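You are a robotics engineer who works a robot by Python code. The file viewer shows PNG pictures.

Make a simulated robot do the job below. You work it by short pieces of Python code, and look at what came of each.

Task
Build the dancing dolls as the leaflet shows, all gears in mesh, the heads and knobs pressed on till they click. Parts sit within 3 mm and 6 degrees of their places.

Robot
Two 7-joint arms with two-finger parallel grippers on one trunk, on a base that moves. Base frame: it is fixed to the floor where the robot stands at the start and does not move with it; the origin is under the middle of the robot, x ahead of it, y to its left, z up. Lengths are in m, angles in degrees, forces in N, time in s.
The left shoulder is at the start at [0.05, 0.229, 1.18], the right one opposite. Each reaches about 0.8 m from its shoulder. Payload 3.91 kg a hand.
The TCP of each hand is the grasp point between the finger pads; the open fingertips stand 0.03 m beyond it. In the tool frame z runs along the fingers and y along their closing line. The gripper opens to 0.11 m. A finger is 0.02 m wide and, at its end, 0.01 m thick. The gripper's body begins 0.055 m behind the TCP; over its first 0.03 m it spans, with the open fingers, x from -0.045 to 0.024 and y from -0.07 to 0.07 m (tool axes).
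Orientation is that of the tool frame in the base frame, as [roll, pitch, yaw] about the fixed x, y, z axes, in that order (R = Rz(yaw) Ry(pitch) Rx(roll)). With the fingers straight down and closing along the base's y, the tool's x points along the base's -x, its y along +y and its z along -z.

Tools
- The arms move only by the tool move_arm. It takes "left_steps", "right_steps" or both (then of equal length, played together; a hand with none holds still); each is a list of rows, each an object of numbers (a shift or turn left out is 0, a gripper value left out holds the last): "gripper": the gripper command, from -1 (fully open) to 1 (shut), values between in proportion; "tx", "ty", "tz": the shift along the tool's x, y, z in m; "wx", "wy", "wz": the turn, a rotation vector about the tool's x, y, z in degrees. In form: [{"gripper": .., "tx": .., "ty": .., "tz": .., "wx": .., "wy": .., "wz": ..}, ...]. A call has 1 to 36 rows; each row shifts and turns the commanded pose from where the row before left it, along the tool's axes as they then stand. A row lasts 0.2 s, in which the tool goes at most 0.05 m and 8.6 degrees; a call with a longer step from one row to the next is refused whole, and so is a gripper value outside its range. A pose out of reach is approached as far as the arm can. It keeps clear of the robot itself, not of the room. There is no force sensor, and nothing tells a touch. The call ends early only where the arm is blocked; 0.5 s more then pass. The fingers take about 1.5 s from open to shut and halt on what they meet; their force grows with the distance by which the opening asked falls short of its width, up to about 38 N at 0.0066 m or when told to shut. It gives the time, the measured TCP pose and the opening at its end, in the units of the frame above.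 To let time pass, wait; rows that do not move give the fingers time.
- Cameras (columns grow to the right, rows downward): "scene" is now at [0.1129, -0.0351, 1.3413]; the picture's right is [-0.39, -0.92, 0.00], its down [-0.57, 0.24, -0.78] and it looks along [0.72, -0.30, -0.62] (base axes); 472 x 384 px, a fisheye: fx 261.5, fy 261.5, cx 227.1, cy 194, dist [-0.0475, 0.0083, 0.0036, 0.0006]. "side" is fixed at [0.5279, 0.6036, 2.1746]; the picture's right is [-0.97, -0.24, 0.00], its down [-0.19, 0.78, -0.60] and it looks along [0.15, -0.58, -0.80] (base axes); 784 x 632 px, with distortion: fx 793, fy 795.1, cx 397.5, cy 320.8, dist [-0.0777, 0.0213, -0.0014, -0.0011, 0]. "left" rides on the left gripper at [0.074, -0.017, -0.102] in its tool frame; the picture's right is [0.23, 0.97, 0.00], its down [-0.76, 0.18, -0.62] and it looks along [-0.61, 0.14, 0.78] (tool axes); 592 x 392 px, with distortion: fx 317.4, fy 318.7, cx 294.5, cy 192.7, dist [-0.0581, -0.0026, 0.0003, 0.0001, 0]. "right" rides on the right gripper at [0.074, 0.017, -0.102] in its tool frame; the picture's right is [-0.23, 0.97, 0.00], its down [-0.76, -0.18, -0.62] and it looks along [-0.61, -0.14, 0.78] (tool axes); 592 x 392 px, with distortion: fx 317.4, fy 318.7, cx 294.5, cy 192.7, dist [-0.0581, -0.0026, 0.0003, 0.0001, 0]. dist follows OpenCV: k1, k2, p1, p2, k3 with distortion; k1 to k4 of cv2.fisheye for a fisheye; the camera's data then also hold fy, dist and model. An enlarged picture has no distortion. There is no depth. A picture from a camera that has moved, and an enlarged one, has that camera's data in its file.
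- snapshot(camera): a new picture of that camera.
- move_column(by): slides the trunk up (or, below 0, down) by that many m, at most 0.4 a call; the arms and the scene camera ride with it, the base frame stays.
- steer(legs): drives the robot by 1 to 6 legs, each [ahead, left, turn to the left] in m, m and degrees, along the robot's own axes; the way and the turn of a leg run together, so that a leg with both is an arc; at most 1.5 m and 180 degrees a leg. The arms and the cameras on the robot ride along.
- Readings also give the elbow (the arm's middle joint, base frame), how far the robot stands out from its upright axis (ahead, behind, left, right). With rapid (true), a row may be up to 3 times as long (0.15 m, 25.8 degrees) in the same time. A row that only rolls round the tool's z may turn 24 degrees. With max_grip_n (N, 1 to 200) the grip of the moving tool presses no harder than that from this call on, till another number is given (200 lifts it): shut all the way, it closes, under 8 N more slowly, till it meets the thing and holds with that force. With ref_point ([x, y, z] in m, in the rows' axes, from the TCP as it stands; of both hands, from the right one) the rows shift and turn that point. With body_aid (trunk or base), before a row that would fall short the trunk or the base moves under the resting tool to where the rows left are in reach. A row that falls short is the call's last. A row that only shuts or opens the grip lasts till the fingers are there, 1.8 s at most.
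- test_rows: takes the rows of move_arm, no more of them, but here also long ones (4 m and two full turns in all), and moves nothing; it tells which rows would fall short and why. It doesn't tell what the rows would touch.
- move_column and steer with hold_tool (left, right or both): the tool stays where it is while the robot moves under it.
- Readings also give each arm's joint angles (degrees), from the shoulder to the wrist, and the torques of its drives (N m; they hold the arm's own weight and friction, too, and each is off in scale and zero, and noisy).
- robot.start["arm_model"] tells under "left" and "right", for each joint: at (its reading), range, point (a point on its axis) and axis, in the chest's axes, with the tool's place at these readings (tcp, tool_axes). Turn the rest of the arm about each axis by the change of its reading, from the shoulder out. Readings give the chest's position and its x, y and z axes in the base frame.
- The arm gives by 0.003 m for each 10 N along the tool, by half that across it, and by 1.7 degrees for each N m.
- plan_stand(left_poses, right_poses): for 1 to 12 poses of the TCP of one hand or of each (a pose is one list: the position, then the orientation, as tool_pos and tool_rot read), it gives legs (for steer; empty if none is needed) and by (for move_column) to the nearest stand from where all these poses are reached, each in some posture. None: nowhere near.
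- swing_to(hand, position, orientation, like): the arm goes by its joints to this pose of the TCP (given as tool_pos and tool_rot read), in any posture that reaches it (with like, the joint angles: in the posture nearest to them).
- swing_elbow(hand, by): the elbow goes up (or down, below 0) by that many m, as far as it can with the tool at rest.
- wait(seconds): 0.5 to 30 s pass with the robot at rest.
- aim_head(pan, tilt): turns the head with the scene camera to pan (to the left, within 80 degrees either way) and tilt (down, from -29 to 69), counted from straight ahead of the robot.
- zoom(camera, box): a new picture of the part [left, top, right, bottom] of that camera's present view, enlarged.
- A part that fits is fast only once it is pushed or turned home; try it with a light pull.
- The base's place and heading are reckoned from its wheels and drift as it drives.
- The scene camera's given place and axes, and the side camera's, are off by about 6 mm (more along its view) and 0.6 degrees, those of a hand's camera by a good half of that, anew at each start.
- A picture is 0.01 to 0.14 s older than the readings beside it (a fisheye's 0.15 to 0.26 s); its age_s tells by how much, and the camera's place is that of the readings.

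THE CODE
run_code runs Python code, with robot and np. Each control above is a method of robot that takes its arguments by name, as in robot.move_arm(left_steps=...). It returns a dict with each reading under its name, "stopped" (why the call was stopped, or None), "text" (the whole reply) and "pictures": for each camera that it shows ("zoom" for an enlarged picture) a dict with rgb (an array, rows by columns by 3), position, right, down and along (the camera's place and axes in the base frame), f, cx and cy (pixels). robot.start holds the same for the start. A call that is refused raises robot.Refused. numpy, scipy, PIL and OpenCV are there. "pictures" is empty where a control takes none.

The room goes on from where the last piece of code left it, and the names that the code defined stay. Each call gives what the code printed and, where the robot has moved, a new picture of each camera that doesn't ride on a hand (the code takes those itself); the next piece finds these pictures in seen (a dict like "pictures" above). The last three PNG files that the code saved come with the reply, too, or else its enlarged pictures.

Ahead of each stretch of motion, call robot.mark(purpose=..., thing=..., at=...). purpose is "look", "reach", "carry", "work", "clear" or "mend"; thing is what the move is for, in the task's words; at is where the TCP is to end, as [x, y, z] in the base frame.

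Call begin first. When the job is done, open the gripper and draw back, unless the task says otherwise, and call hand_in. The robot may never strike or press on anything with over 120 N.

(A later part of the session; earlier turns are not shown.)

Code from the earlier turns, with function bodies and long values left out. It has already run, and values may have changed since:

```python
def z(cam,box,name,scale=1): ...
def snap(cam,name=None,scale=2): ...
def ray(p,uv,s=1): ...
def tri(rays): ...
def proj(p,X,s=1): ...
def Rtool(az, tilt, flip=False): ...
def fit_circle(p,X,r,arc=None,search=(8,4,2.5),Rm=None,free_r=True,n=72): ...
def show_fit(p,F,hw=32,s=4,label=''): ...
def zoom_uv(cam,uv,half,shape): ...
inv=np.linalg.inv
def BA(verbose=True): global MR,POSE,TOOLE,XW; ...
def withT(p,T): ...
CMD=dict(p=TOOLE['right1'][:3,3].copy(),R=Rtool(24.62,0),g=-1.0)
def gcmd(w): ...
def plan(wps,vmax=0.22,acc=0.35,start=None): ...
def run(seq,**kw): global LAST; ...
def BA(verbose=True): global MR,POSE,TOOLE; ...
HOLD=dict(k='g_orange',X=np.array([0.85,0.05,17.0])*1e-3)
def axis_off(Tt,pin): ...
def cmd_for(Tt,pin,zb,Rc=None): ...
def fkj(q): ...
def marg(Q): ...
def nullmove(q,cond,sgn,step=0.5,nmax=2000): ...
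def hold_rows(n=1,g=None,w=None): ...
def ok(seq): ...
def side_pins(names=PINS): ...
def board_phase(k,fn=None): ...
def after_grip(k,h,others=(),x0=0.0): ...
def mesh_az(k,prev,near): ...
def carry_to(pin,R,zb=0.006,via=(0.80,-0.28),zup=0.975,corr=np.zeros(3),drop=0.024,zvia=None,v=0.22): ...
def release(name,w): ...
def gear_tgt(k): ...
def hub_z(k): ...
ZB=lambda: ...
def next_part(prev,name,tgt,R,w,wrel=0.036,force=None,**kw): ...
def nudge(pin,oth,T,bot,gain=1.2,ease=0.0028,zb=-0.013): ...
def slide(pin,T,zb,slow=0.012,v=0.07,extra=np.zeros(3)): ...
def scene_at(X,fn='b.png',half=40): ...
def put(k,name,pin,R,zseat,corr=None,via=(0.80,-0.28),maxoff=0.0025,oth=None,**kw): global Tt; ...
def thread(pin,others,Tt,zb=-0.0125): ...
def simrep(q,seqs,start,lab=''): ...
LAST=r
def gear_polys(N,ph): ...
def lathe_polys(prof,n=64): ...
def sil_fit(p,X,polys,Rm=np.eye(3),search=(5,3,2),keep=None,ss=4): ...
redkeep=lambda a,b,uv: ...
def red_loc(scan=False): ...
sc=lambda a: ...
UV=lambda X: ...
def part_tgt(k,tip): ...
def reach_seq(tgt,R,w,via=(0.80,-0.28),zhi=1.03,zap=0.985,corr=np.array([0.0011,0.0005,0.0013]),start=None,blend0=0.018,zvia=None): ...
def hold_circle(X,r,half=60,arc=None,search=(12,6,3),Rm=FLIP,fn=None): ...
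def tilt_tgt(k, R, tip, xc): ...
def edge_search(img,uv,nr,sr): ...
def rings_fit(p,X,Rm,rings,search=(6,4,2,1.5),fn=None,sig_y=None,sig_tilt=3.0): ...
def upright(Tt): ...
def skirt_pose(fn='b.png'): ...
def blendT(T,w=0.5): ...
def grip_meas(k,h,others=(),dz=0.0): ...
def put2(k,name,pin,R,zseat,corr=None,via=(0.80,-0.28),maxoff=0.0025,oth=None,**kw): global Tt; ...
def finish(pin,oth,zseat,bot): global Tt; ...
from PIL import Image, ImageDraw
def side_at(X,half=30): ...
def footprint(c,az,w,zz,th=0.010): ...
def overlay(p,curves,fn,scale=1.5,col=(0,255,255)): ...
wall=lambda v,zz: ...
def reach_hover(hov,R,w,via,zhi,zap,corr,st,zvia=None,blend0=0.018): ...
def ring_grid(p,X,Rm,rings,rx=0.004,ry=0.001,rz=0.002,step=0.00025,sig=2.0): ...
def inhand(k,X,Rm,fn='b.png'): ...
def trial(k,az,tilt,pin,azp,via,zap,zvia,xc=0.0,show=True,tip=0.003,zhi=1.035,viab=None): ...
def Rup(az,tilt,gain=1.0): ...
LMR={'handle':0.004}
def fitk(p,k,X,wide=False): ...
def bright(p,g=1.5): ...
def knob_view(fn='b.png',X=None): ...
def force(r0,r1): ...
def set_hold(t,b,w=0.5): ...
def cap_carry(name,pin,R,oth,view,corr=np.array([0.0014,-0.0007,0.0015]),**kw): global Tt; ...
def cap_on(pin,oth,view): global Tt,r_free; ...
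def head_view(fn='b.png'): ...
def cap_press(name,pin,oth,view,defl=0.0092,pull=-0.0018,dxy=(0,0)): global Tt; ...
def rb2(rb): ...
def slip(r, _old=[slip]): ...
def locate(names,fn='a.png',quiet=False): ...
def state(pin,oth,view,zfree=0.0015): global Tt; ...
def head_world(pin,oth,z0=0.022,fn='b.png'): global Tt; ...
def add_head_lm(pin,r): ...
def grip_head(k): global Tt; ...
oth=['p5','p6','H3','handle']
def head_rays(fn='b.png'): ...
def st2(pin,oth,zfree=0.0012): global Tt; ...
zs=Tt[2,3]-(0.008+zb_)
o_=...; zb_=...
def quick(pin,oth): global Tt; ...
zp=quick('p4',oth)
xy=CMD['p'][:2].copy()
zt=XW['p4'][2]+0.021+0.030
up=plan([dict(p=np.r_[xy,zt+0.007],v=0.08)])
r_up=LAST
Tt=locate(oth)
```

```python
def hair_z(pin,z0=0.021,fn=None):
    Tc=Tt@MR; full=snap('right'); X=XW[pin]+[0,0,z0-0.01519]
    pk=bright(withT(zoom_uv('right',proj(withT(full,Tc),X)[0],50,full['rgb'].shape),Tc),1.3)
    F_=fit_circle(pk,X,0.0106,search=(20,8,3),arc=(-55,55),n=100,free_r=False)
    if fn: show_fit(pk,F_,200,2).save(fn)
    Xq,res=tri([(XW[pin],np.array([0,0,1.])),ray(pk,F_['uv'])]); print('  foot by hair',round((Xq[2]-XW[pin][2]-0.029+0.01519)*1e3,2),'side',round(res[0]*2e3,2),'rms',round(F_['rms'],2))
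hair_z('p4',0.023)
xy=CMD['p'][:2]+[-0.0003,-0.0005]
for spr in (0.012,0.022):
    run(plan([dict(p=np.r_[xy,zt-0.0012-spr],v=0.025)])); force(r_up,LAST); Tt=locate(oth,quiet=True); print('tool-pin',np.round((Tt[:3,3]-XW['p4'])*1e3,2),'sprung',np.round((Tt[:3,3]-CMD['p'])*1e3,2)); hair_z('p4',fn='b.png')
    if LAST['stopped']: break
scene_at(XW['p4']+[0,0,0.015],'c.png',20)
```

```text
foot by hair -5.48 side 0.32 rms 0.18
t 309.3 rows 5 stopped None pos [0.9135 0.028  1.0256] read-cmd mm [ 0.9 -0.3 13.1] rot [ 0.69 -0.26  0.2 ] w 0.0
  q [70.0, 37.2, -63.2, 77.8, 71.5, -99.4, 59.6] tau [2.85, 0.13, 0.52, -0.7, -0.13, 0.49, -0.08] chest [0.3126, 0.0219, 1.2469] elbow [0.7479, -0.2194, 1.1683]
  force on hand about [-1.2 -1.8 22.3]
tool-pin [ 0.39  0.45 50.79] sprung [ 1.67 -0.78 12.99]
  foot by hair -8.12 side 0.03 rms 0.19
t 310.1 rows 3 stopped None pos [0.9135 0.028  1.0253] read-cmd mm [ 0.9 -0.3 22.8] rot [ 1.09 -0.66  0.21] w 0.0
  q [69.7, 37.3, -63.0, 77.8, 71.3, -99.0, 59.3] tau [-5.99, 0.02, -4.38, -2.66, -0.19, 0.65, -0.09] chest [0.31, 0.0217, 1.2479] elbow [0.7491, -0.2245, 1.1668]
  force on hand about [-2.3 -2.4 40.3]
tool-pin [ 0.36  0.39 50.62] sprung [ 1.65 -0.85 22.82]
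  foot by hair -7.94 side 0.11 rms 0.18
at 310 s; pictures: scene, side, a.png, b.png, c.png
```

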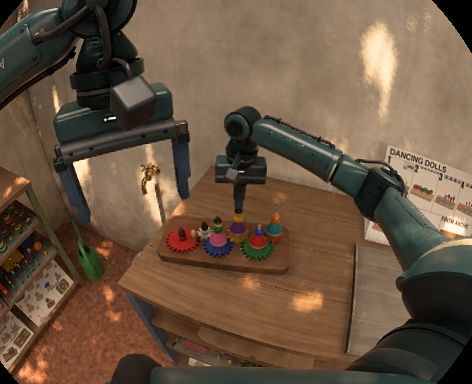

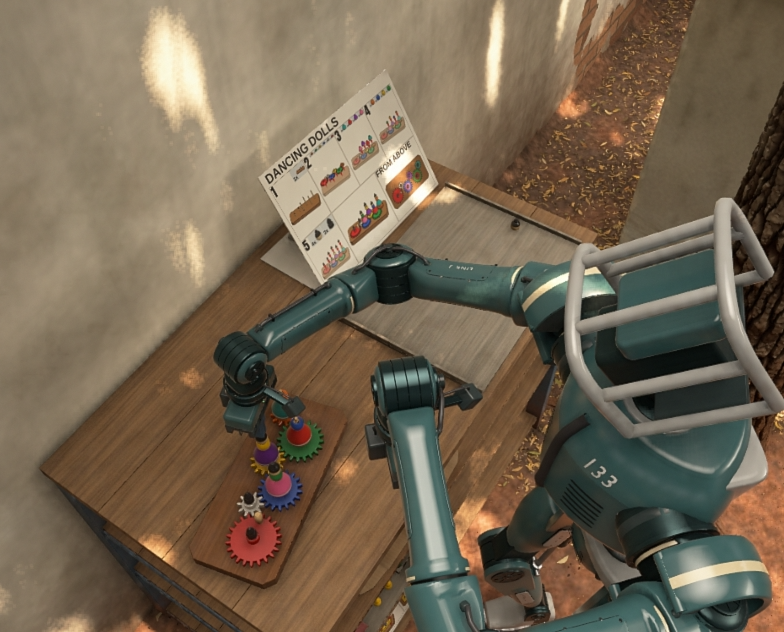

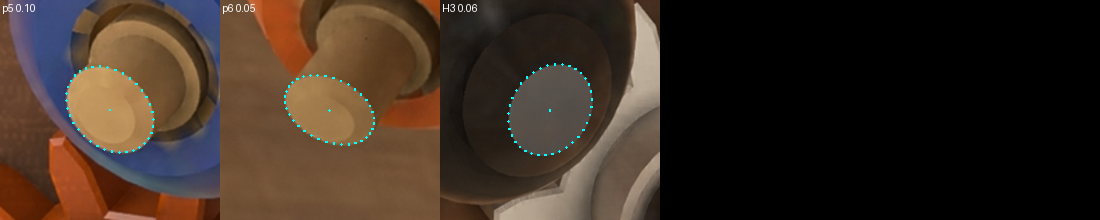

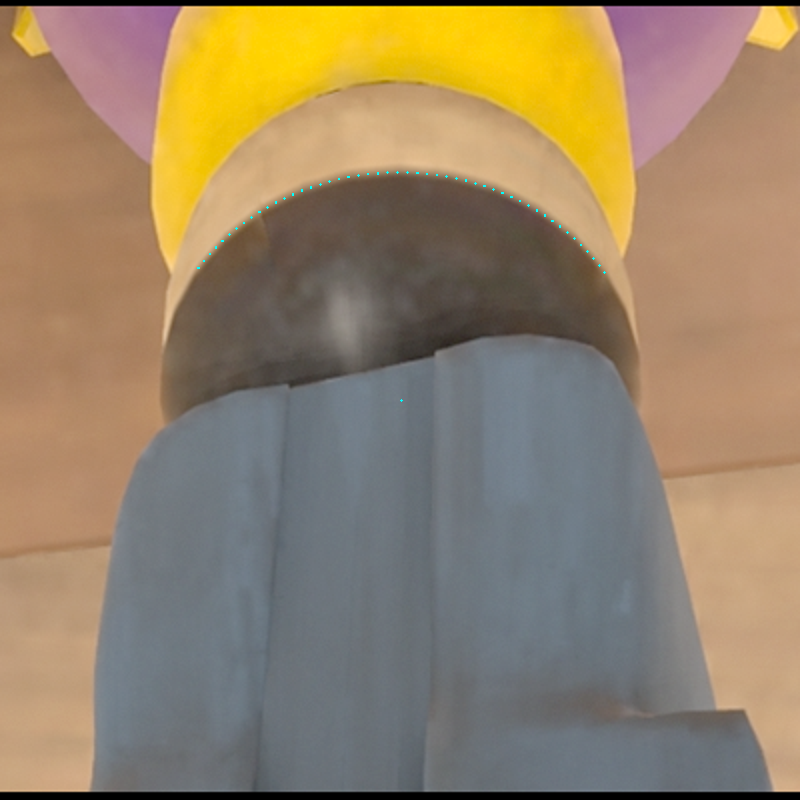

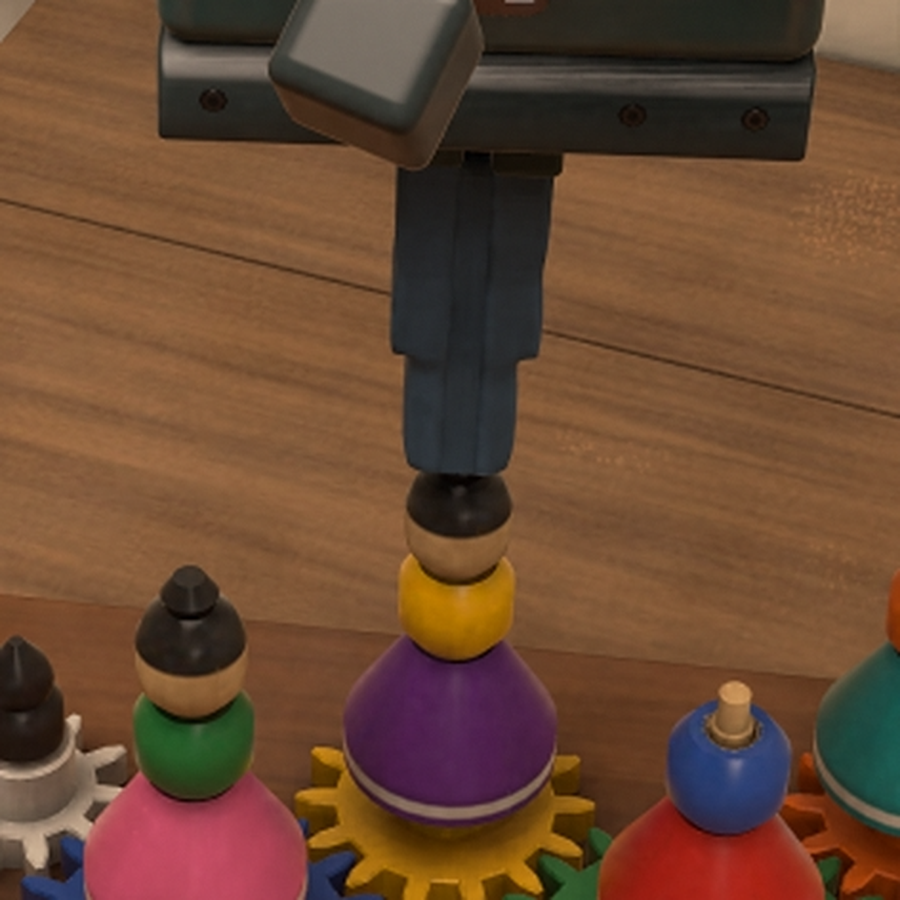

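```python
xy=CMD['p'][:2]+[-0.0001,-0.0002]
up=plan([dict(p=np.r_[xy,zt+0.003],v=0.05)])
zg=XW['p4'][2]-0.008+0.0025+0.030-0.0012
dn=plan([dict(p=np.r_[xy,zg],v=0.06)],start=dict(up[-1],g=gcmd(0.031)))
robot.mark(purpose='work',thing='head',at=[float(XW['p4'][0]),float(XW['p4'][1]),float(zg+0.0012)])
run(up+[dict(up[-1],g=gcmd(0.031))]+dn+[dict(dn[-1],g=1.0)]); r_up=LAST
Tt=locate(oth); Rm=Tt[:3,:3].T; X=(inv(Tt)@np.r_[XW['p4']+[0,0,0.021],1])[:3]; HOLD.update(X=X,ax=-Rm[:,2],Rm=Rm.copy())
zp=quick('p4',oth)
run(plan([dict(p=np.r_[CMD['p'][:2],zp-0.0012+0.0034],v=0.02)])); quick('p4',oth)
for i in range(2):
    if Tt[2,3]>zp+0.0006: break
    run(plan([dict(p=CMD['p']+[0,0,0.0008],v=0.02)])); quick('p4',oth)
scene_at(XW['p4']+[0,0,0.015],'c.png',20)
```

```text
t 313.1 rows 10 stopped None pos [0.9131 0.0283 0.9998] read-cmd mm [0.6 0.2 1.8] rot [-0.11  0.23  0.4 ] w 0.0192
  q [69.4, 37.3, -65.9, 77.3, 71.7, -97.2, 59.7] tau [14.2, 1.18, 6.34, 1.71, 0.06, 0.09, 0.01] chest [0.3149, 0.0218, 1.2434] elbow [0.7486, -0.2218, 1.1603]
locate ['p5', 'p6', 'H3', 'handle'] shift [-0.94 -0.89  0.36  0.01 -0.08  0.17] res [ 0.6  0.5 -0.9 -0.7  0.1 -0.9 -0.   1.4] 
  tool-cmd [ 1.62 -1.14  1.42] rot-cmd [-0.11  0.1   0.15]
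==> tool z 24.72 foot by top -8.3 sprung [ 1.62 -1.14  0.22] J1 14.2 J3 6.34
t 313.7 rows 2 stopped None pos [0.9132 0.0283 0.9999] read-cmd mm [ 0.7  0.2 -1.7] rot [-0.21  0.33  0.4 ] w 0.0192
  q [69.4, 37.3, -65.9, 77.3, 71.7, -97.3, 59.7] tau [17.59, 0.9, 7.97, 1.77, 0.14, -0.28, -0.06] chest [0.3152, 0.0219, 1.2433] elbow [0.7486, -0.2218, 1.1603]
==> tool z 24.72 foot by top -8.26 sprung [ 1.66 -1.13 -3.4 ] J1 17.59 J3 7.97
t 314.3 rows 1 stopped None pos [0.9147 0.0275 1.0003] read-cmd mm [ 2.2 -0.6 -2.1] rot [-0.11  0.23  0.2 ] w 0.0192
  q [69.5, 37.3, -65.8, 77.3, 71.8, -97.4, 59.7] tau [18.71, 1.6, 8.69, 1.83, -0.11, 0.03, -0.02] chest [0.3153, 0.0218, 1.2434] elbow [0.7486, -0.2218, 1.1603]
==> tool z 25.62 foot by top -7.3 sprung [ 1.7  -1.15 -3.29] J1 18.71 J3 8.69
at 314 s; pictures: scene, side, a.png, c.png
```

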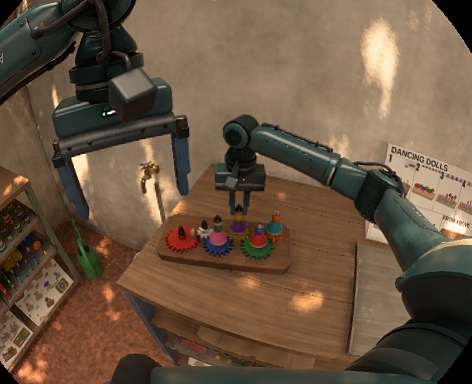

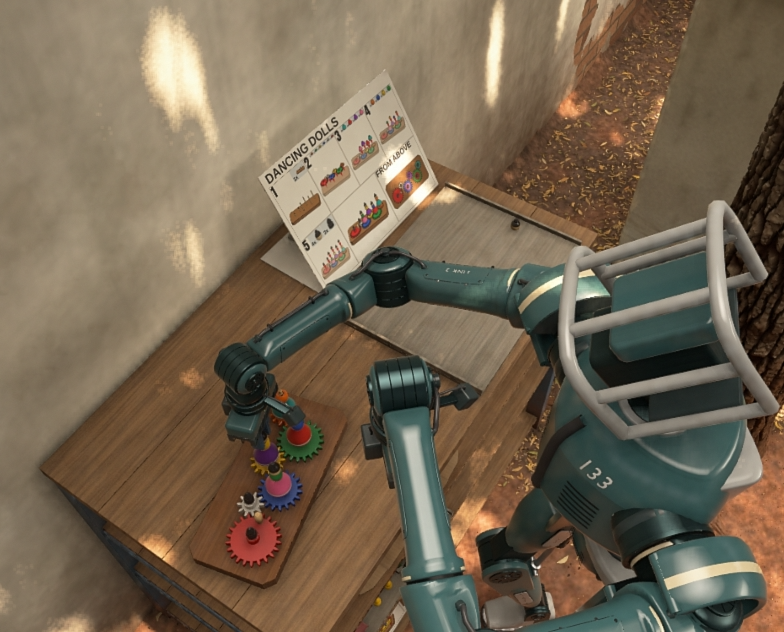

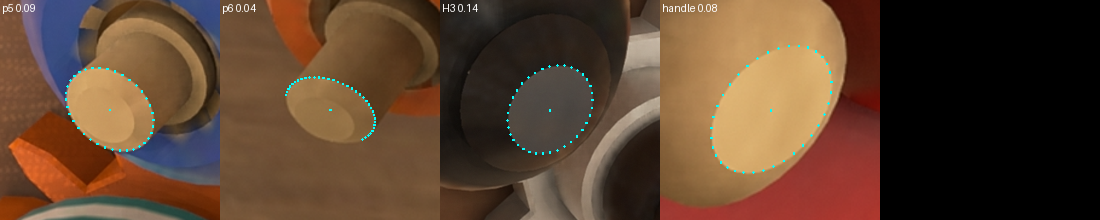

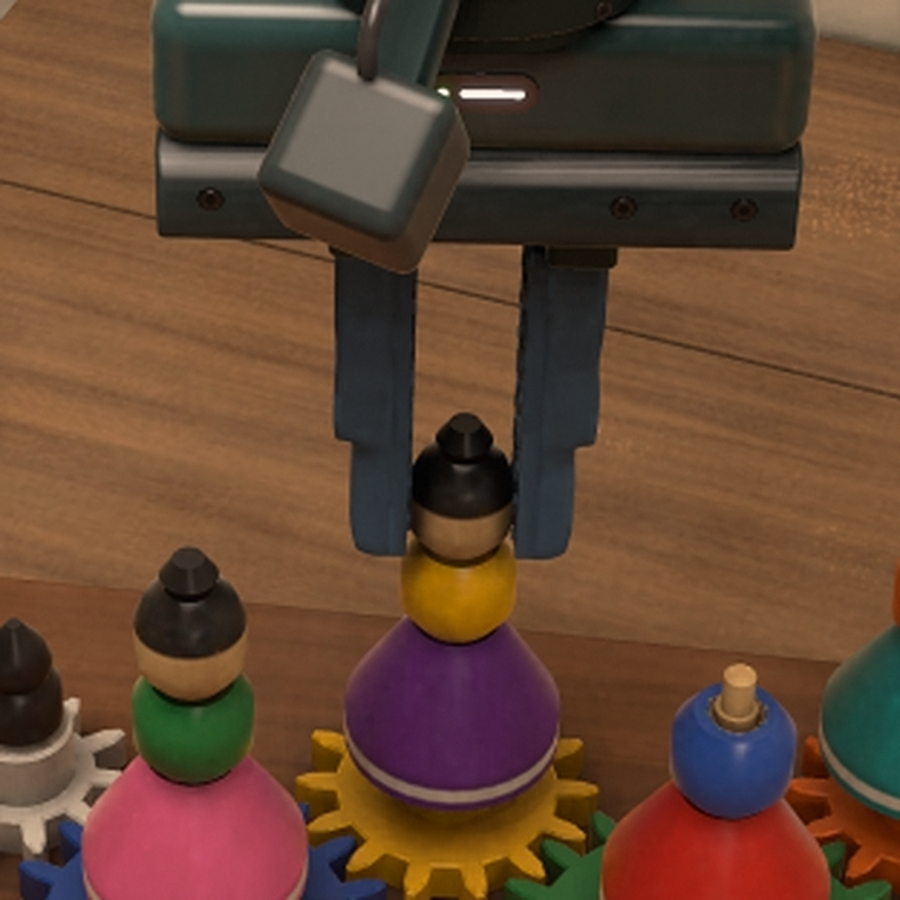

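```python
z('side',[352,190,396,246],'a.png',1.6)
full=snap('scene'); z('scene',[408,208,452,252],'b.png',2)
```

```text
11.37 times; it has an f, cx and cy of its own
4.41 times; it has an f, cx and cy of its own
at 314 s; pictures: a.png, b.png
```

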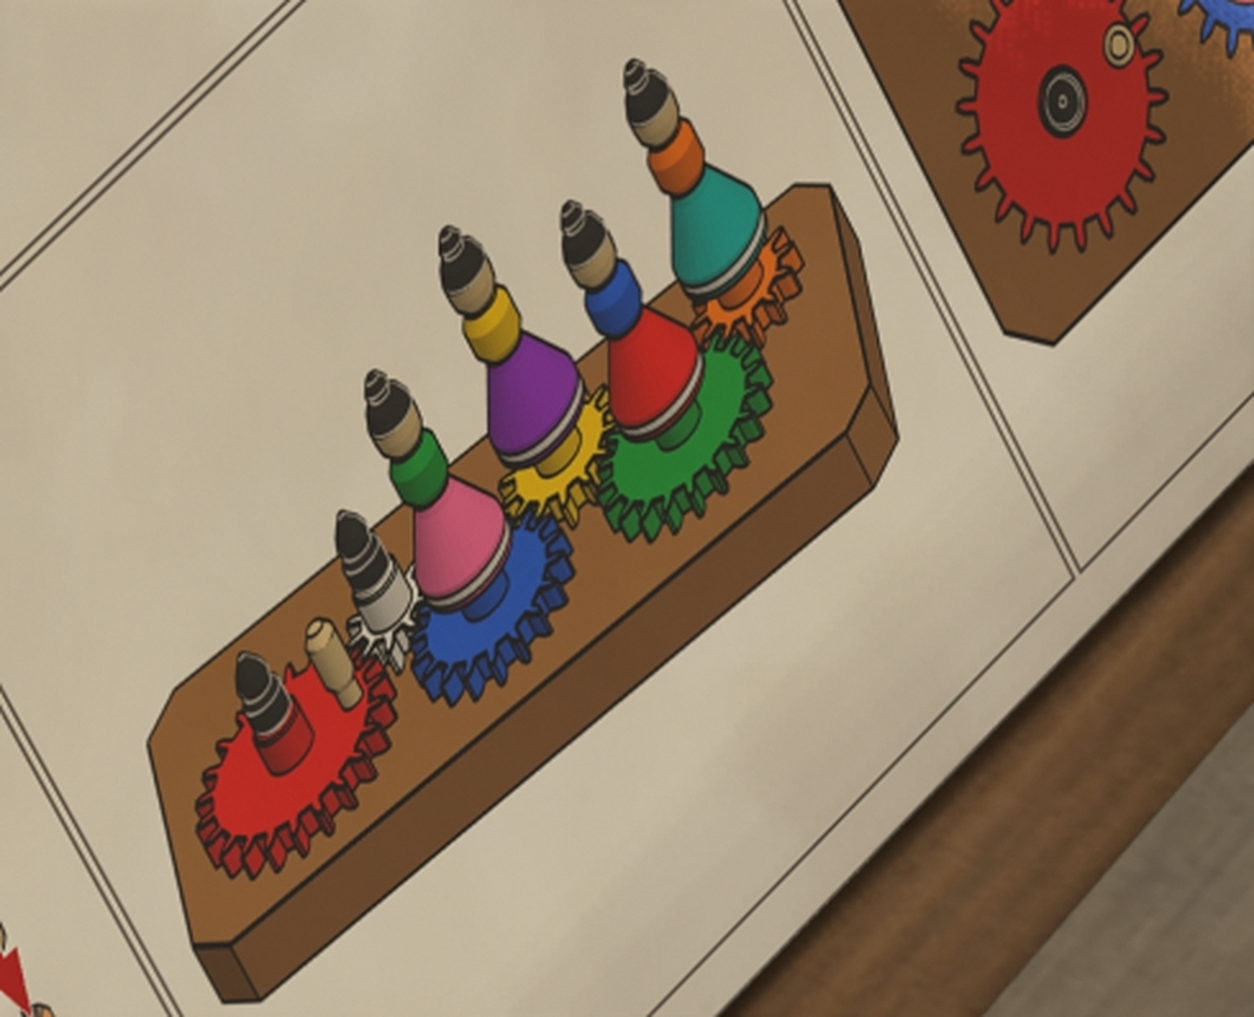

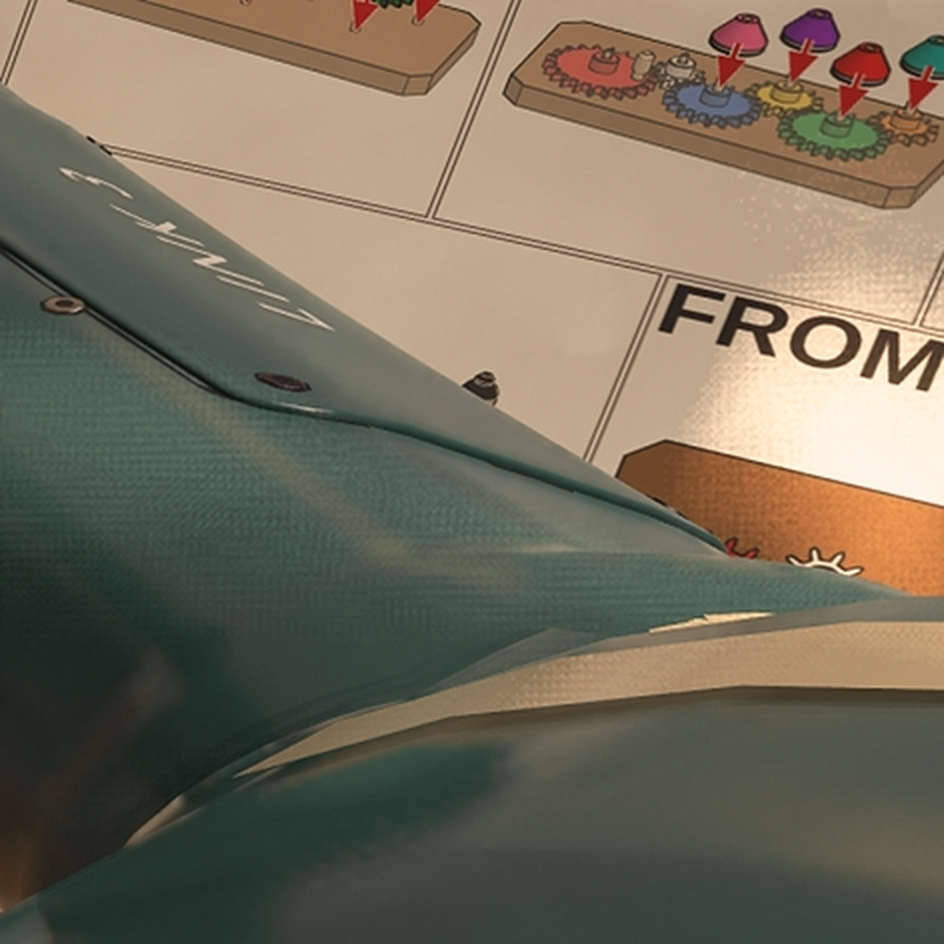

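```python
def seat_head(pin,oth,off=None,spr=0.0088,pull=0.0026,zfree=0.0012):
    """from the hover: slip on, press home, light pull"""
    global Tt
    T=Tt.copy(); T[:2,3]=CMD['p'][:2]+(off if off is not None else 0.6*(Tt[:2,3]-CMD['p'][:2])+0.4*np.array([0.0014,-0.0009])); T[2,3]=CMD['p'][2]+zfree
    a=cmd_for(T,pin,0.0028); b=cmd_for(T,pin,-0.005); print('shift',np.round((a-CMD['p'])*1e3,2))
    run(plan([dict(p=a,v=0.02,blend=0.0006),dict(p=b,v=0.025)])); zb_,o_=st2(pin,oth,zfree)
    bot=(Tt@np.r_[HOLD['X']+HOLD['ax']*HOLD['h'],1])[:3]-XW[pin]
    if zb_>-0.0011 or np.linalg.norm(bot[:2])>0.0008: print('HALT: not on'); return False
    zs=Tt[2,3]-(0.008+zb_)
    robot.mark(purpose='work',thing='head',at=[float(Tt[0,3]),float(Tt[1,3]),float(zs)])
    run(plan([dict(p=np.r_[CMD['p'][:2],zs-zfree-spr],v=0.018)])); force(r_up,LAST); zb_,o1=st2(pin,oth,zfree); zp=Tt[2,3]
    if np.mean(o1)>-0.0074: print('HALT: not home'); return False
    run(plan([dict(p=np.r_[CMD['p'][:2],zp-zfree+pull],v=0.025)])); force(r_up,LAST); zb_,o2=st2(pin,oth,zfree)
    print('rose by',round((Tt[2,3]-zp)*1e3,2)); scene_at(XW[pin]+[0,0,0.01],'c.png',20); return Tt[2,3]-zp<0.0004
HOLD['X']=(inv(Tt)@np.r_[XW['p4']+[0,0,0.029-0.0072],1])[:3]
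run(plan([dict(p=CMD['p']+[0,0,0.0085],v=0.025)])); r_up=LAST
st2('p4',oth); top,bot=axis_off(Tt,'p4')
if bot[2]>0.002 and np.linalg.norm(bot[:2])<0.002: print(seat_head('p4',oth))
```

```text
t 315.7 rows 3 stopped None pos [0.9129 0.0277 1.0097] read-cmd mm [ 0.4 -0.4 -1.2] rot [ 0.09 -0.07  0.2 ] w 0.0192
  q [70.1, 37.4, -65.3, 77.8, 72.0, -98.2, 60.0] tau [14.14, 1.56, 6.13, 1.45, -0.09, 0.21, 0.02] chest [0.3147, 0.0218, 1.2435] elbow [0.7492, -0.2235, 1.1647]
==> foot by hand [-0.11  0.59  3.01] by top 2.48 by hair 2.7 | sprung [ 1.48 -0.7  -1.58] | in hand top x 0.45 hair x 0.21 rms 0.1 0.27
  top - pin [-0.2   0.47 32.01] bottom - pin [-0.11  0.59  3.01]
shift [ 0.14 -0.51 -1.79]
t 316.6 rows 3 stopped None pos [0.9136 0.0264 1.004 ] read-cmd mm [ 1.  -1.2  2.7] rot [ 0.19 -0.17  0.2 ] w 0.0192
  q [69.5, 37.4, -65.4, 77.6, 71.6, -97.5, 59.8] tau [11.02, 0.37, 4.41, 0.49, -0.02, 0.13, -0.02] chest [0.3128, 0.0223, 1.2429] elbow [0.7486, -0.2244, 1.1602]
==> foot by hand [-0.09 -0.04 -3.01] by top -3.32 by hair -3.06 | sprung [ 1.32 -0.86  1.99] | in hand top x 0.45 hair x 0.21 rms 0.11 0.29
t 317.6 rows 4 stopped None pos [0.9129 0.0266 1.    ] read-cmd mm [ 0.3 -1.  10.5] rot [ 0.29 -0.37  0.2 ] w 0.0192
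  q [68.9, 37.4, -65.4, 77.4, 71.2, -96.7, 59.6] tau [5.29, 0.79, 1.55, -0.13, -0.03, 0.52, -0.11] chest [0.3126, 0.0215, 1.2418] elbow [0.7453, -0.2247, 1.1563]
  force on hand about [-0.6 -1.6 17.9]
==> foot by hand [-0.02  0.06 -8.17] by top -8.55 by hair -8.2 | sprung [ 1.25 -0.8   8.63] | in hand top x 0.43 hair x 0.19 rms 0.1 0.29
t 318.4 rows 3 stopped None pos [0.9131 0.0267 1.    ] read-cmd mm [ 0.5 -0.9 -0.7] rot [0.09 0.03 0.3 ] w 0.0192
  q [69.0, 37.5, -65.3, 77.6, 71.4, -97.1, 59.7] tau [15.35, 2.54, 6.68, 1.48, 0.0, -0.49, -0.02] chest [0.3137, 0.0215, 1.2415] elbow [0.7453, -0.2247, 1.1563]
  force on hand about [ 1.7  2.7 -3.6]
==> foot by hand [-0.04  0.09 -8.27] by top -8.44 by hair -8.21 | sprung [ 1.44 -0.75 -2.7 ] | in hand top x 0.39 hair x 0.18 rms 0.07 0.25
rose by -0.1
True
at 318 s; pictures: scene, side, a.png, b.png, c.png
```

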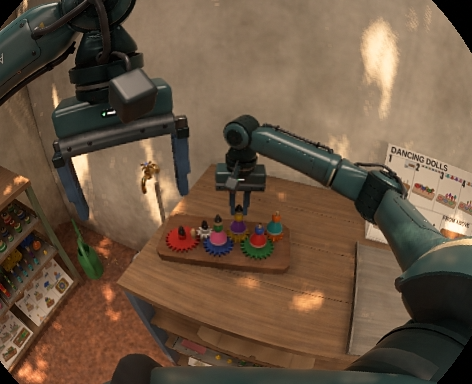

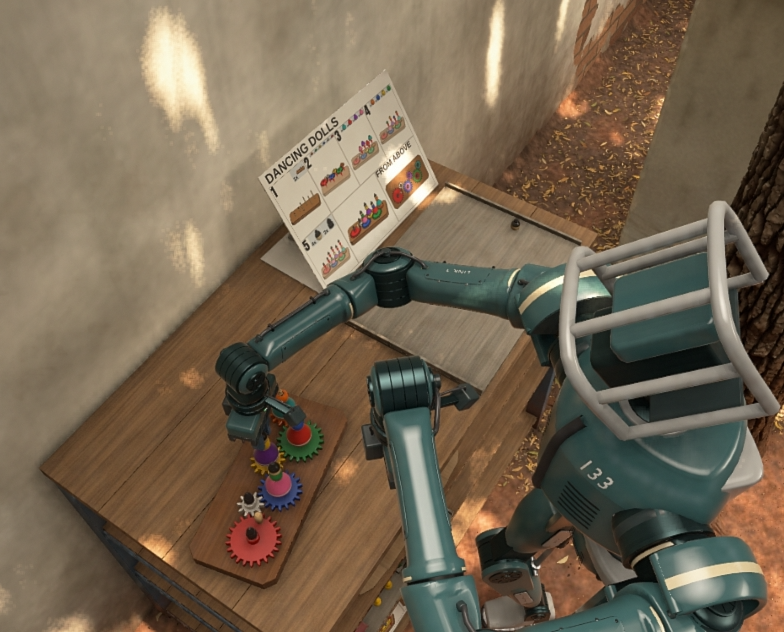

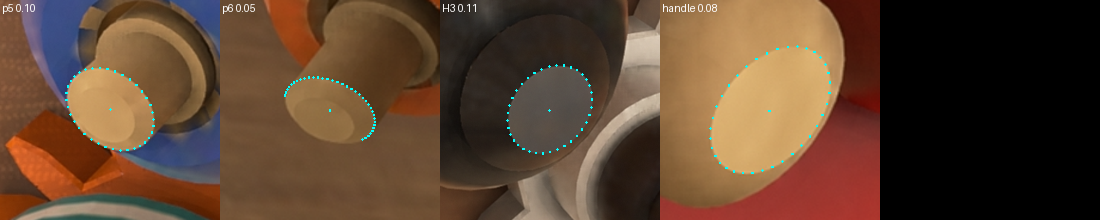

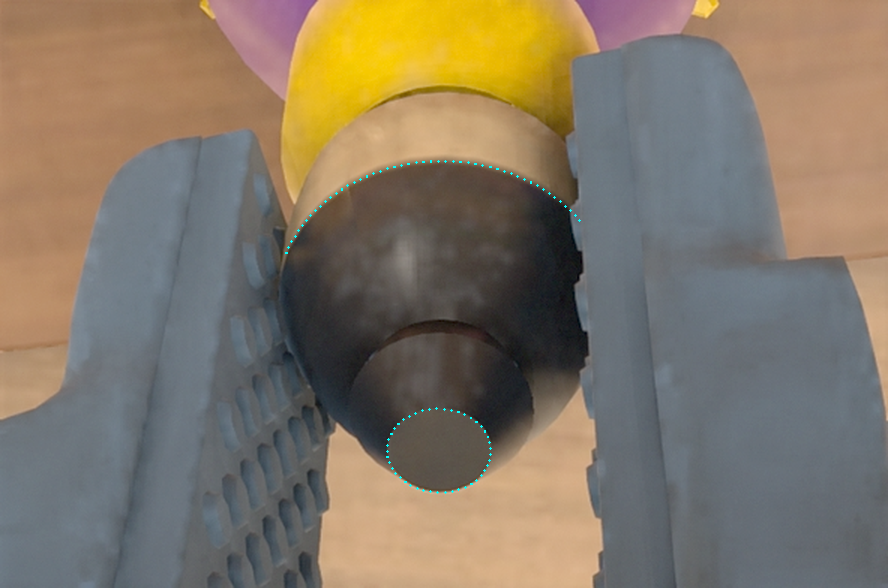

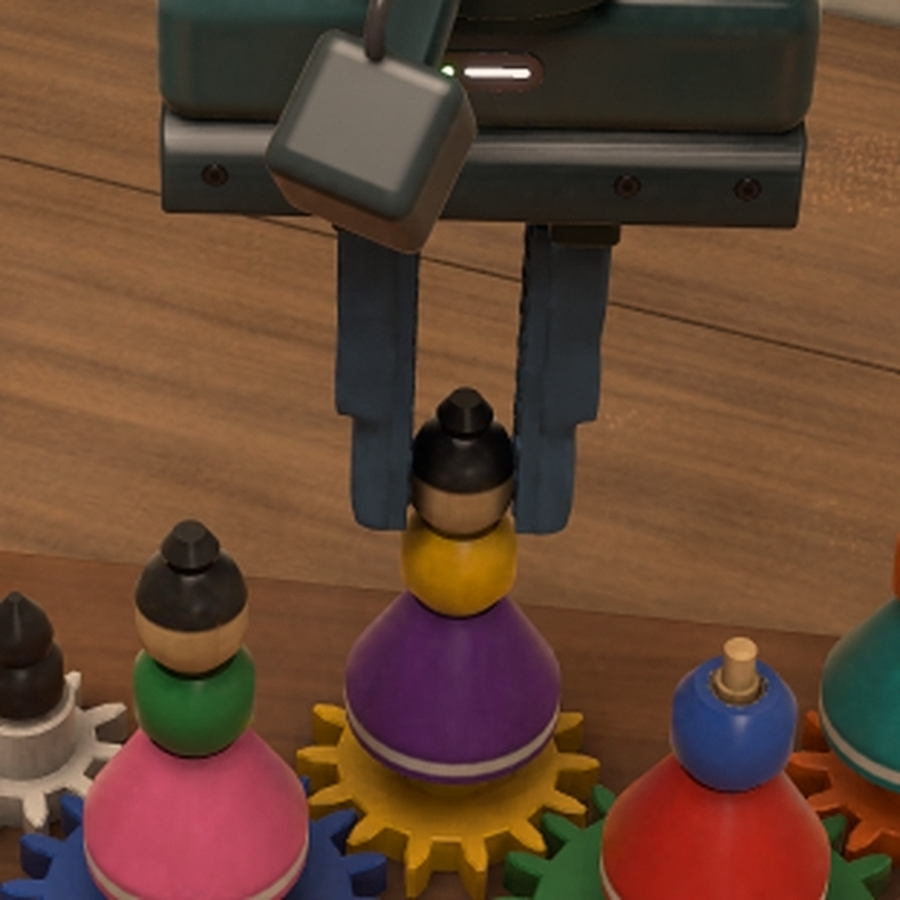

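```python
XW['H4']=XW['p4']+[0,0,0.021]; LMR['H4']=0.003
Rh=Rtool(-15,0); tgt=part_tgt('h3',0.003)
next_part('head','head',tgt,Rh,0.035,wrel=0.035,via=(0.80,-0.20),zhi=1.045,zvia=1.04,zap=0.975,corr=np.array([0.0015,-0.0005,0.0008]))
grip_head('h3'); snap('right','c.png')
```

```text
t 319.8 rows 1 stopped None pos [0.9124 0.0264 1.0012] read-cmd mm [-0.2 -1.2  0.5] rot [ 0.19  0.13 -0.  ] w 0.0353
  q [69.1, 37.5, -65.1, 77.7, 71.5, -97.4, 60.0] tau [14.76, 1.11, 6.16, 1.59, 0.04, 0.05, -0.03] chest [0.3135, 0.0212, 1.2418] elbow [0.7451, -0.2235, 1.1608]
t 325.1 rows 22 stopped None pos [ 0.6648 -0.4664  0.8995] read-cmd mm [ 2.1  1.3 -0.5] rot [ 0.17 -0.15  0.2 ] w 0.0195
  q [53.9, 118.7, -106.4, 105.8, 97.2, -39.2, 20.4] tau [-2.44, 7.7, 4.33, -1.36, 0.01, 0.13, -0.03] chest [0.3145, 0.0217, 1.2466] elbow [0.4725, -0.4682, 1.3199]
tool-cmd [ 1.96  0.84 -0.35]
expected top [ 0.1  -1.42  2.85]
top [0.91 0.16 2.85] foot [ 1.06 -0.17 31.85] was [0.1  0.1  2.85] [ 0.16 -0.01 31.85] rms 0.12 0.13
by size [1.36 0.3  2.22] 0.12
top [1.14 0.22 2.53] foot [ 1.2  -0.13 31.53] was [1.13 0.23 2.53] [ 1.19  0.12 31.53] rms 0.12 0.1
at 325 s; pictures: scene, side, b.png, c.png
```

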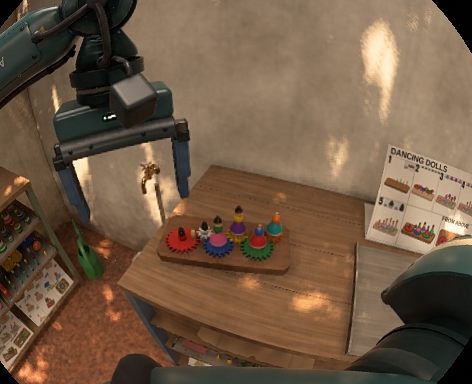

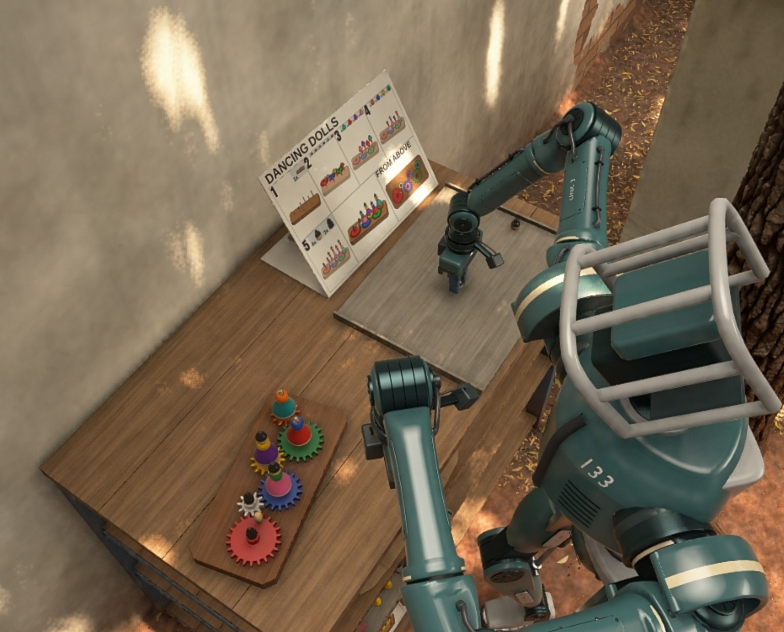

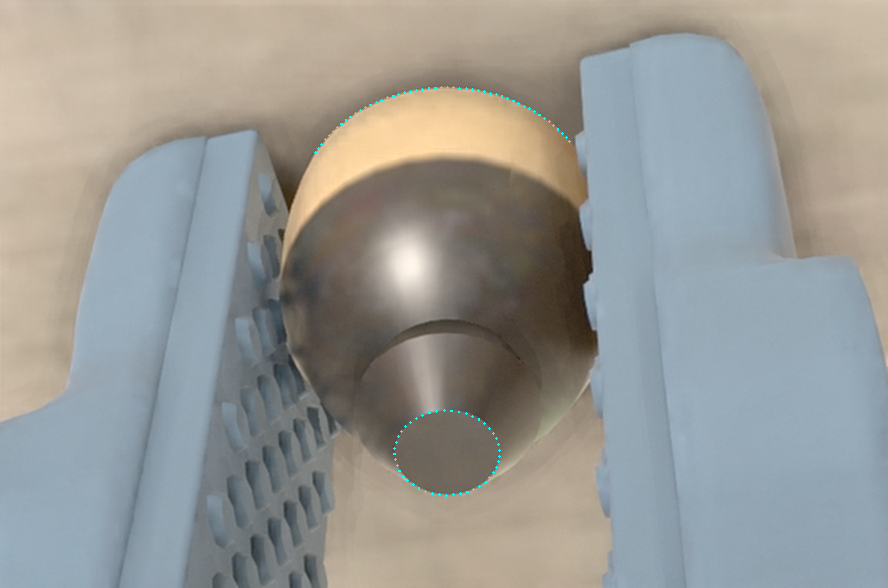

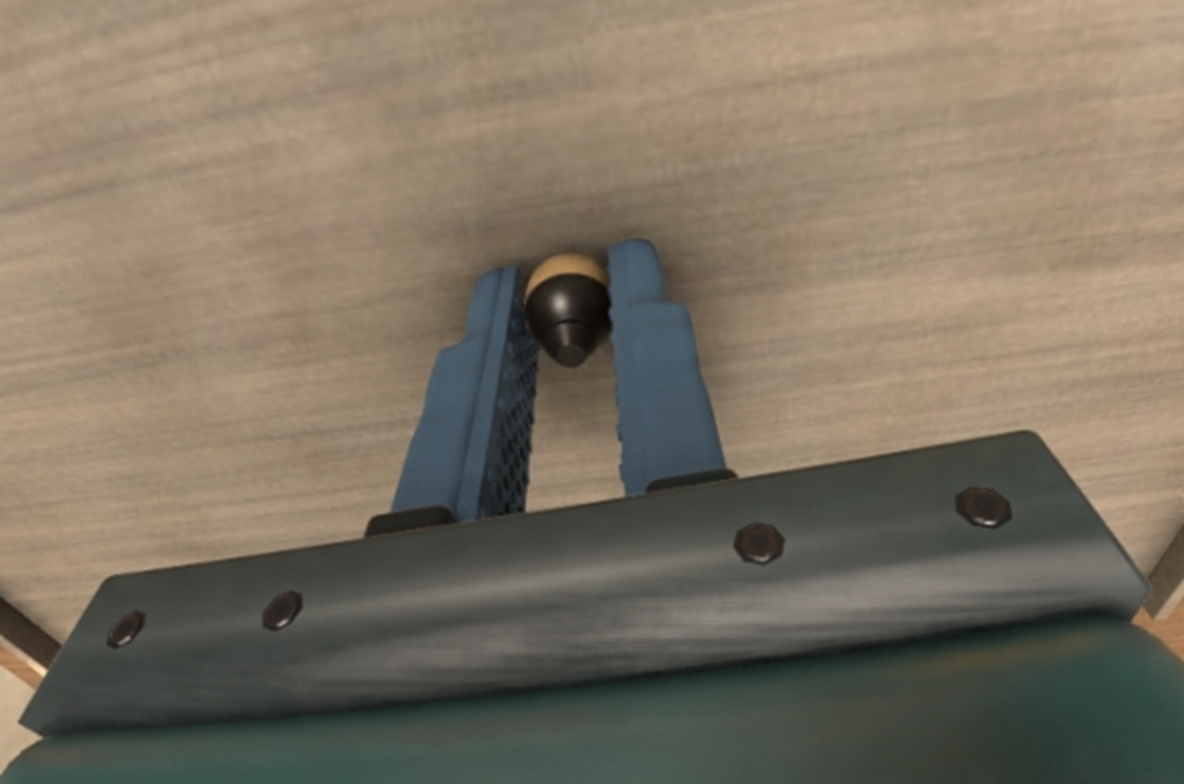

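```python
full=snap('right'); XW['H5']=XW['p5']+[0,0,0.021]; LMR['H5']=0.003
for pin,names,azs in (('p5',['p6','H4','H3','handle'],(0,15,20,30)),('p6',['H5','H4','H3','handle'],(-25,-15,0,10))):
    for az in azs:
        for zb in (0.006,-0.008):
            T=np.eye(4); T[:3,:3]=Rtool(az,0).as_matrix(); T[:3,3]=XW[pin]+[0,0,zb+0.0315]
            print(pin,az,zb,{k:tuple(int(a) for a in 2*proj(withT(full,T@MR),XW[k])[0]) for k in names})
```

```text
p5 0 0.006 {'p6': (459, 434), 'H4': (808, 427), 'H3': (1041, 250), 'handle': (1128, 146)}
p5 0 -0.008 {'p6': (452, 468), 'H4': (824, 467), 'H3': (1080, 284), 'handle': (1159, 163)}
p5 15 0.006 {'p6': (411, 407), 'H4': (759, 467), 'H3': (999, 351), 'handle': (1065, 273)}
p5 15 -0.008 {'p6': (400, 440), 'H4': (770, 507), 'H3': (1030, 389), 'handle': (1089, 295)}
p5 20 0.006 {'p6': (396, 395), 'H4': (741, 478), 'H3': (981, 380), 'handle': (1039, 309)}
p5 20 -0.008 {'p6': (384, 429), 'H4': (751, 518), 'H3': (1010, 418), 'handle': (1062, 332)}
p5 30 0.006 {'p6': (368, 369), 'H4': (703, 495), 'H3': (940, 431), 'handle': (985, 371)}
p5 30 -0.008 {'p6': (354, 402), 'H4': (711, 536), 'H3': (964, 471), 'handle': (1004, 395)}
p6 -25 0.006 {'H5': (621, -3), 'H4': (1015, 31), 'H3': (1165, -332), 'handle': (1165, -296)}
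p6 -25 -0.008 {'H5': (625, 9), 'H4': (1063, 50), 'H3': (1147, -252), 'handle': (1132, -223)}
p6 -15 0.006 {'H5': (686, 13), 'H4': (1033, 117), 'H3': (1272, -221), 'handle': (1278, -226)}
p6 -15 -0.008 {'H5': (699, 29), 'H4': (1078, 143), 'H3': (1308, -193), 'handle': (1297, -206)}
p6 0 0.006 {'H5': (770, 61), 'H4': (1027, 235), 'H3': (1320, -8), 'handle': (1311, -31)}
p6 0 -0.008 {'H5': (791, 82), 'H4': (1066, 269), 'H3': (1380, 13), 'handle': (1349, -19)}
p6 10 0.006 {'H5': (812, 103), 'H4': (1006, 304), 'H3': (1301, 125), 'handle': (1280, 98)}
p6 10 -0.008 {'H5': (837, 128), 'H4': (1040, 341), 'H3': (1358, 153), 'handle': (1316, 114)}
at 325 s; pictures: none, as the robot has not moved
```

```python
oth=['p6','H3','handle']
if cap_carry('head','p5',Rup(22,0),oth,head_view,via=(0.79,-0.22),zup=0.985,drop=0.02,corr=np.array([0.0016,-0.001,0.0012])):
    r_up=LAST; print(seat_head('p5',oth))
```

```text
t 329.2 rows 20 stopped None pos [ 0.8692 -0.0222  1.0112] read-cmd mm [0.6 0.7 0.2] rot [-0.02  0.01 -0.2 ] w 0.0195
  q [62.2, 48.4, -59.3, 95.0, 72.6, -100.0, 43.0] tau [12.01, 1.99, 6.59, 1.43, -0.06, 0.2, -0.03] chest [0.3145, 0.0216, 1.2471] elbow [0.7262, -0.2812, 1.154]
locate ['p6', 'H3', 'handle'] shift [-0.75 -0.26 -0.27  0.02  0.    0.12] res [-0.  -0.8  0.9  1.  -1.2 -0. ] 
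  tool-cmd [ 1.78 -0.07  0.63] rot-cmd [-0.03  0.   -0.34]
top [1.16 0.22 2.53] foot [ 1.21 -0.11 31.53] was [1.14 0.22 2.53] [ 1.2   0.11 31.53] rms 0.13 0.14
  top - pin [ 0.18  0.94 34.43] bottom - pin [0.18 0.92 5.43]
shift [-0.03 -0.59 -3.2 ]
t 330.1 rows 3 stopped None pos [ 0.8698 -0.0235  1.0041] read-cmd mm [ 1.2 -0.   4.1] rot [-0.15  0.06 -0.2 ] w 0.0195
  q [61.4, 48.2, -59.6, 94.6, 72.0, -99.2, 42.7] tau [11.17, 1.23, 5.26, 0.53, -0.32, 0.74, -0.1] chest [0.3131, 0.0208, 1.2474] elbow [0.7234, -0.2836, 1.1501]
==> foot by hand [ 0.18  0.27 -2.45] by top -2.14 by hair -2.04 | sprung [ 1.85 -0.07  2.55] | in hand top x 1.16 hair x 1.16 rms 0.12 0.2
t 331.1 rows 4 stopped None pos [ 0.8683 -0.0235  0.9981] read-cmd mm [-0.3 -0.   9.9] rot [ 0.18 -0.23 -0.2 ] w 0.0195
  q [60.6, 48.4, -59.7, 94.6, 71.4, -98.2, 42.5] tau [4.57, 0.92, 2.39, -0.35, -0.15, 0.74, -0.07] chest [0.3121, 0.0218, 1.247] elbow [0.725, -0.2851, 1.148]
  force on hand about [-2.  -2.2 17.6]
==> foot by hand [ 0.2   0.2  -8.56] by top -8.43 by hair -8.23 | sprung [ 1.7  -0.26  8.25] | in hand top x 1.15 hair x 1.15 rms 0.13 0.22
t 332.2 rows 3 stopped None pos [ 0.8685 -0.0234  0.9982] read-cmd mm [-0.1  0.1 -0.9] rot [-0.1   0.19 -0.1 ] w 0.0195
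  q [62.5, 48.9, -61.7, 94.8, 73.0, -97.9, 43.0] tau [14.85, 3.17, 8.24, 2.21, -0.03, -0.08, -0.03] chest [0.3146, 0.0217, 1.2456] elbow [0.7273, -0.2868, 1.1523]
  force on hand about [ 1.5  2.4 -7.6]
==> foot by hand [ 0.21  0.17 -8.47] by top -8.01 by hair -7.96 | sprung [ 1.94 -0.21 -2.52] | in hand top x 1.13 hair x 1.15 rms 0.11 0.21
rose by 0.08
True
at 332 s; pictures: scene, side, a.png, b.png, c.png
```

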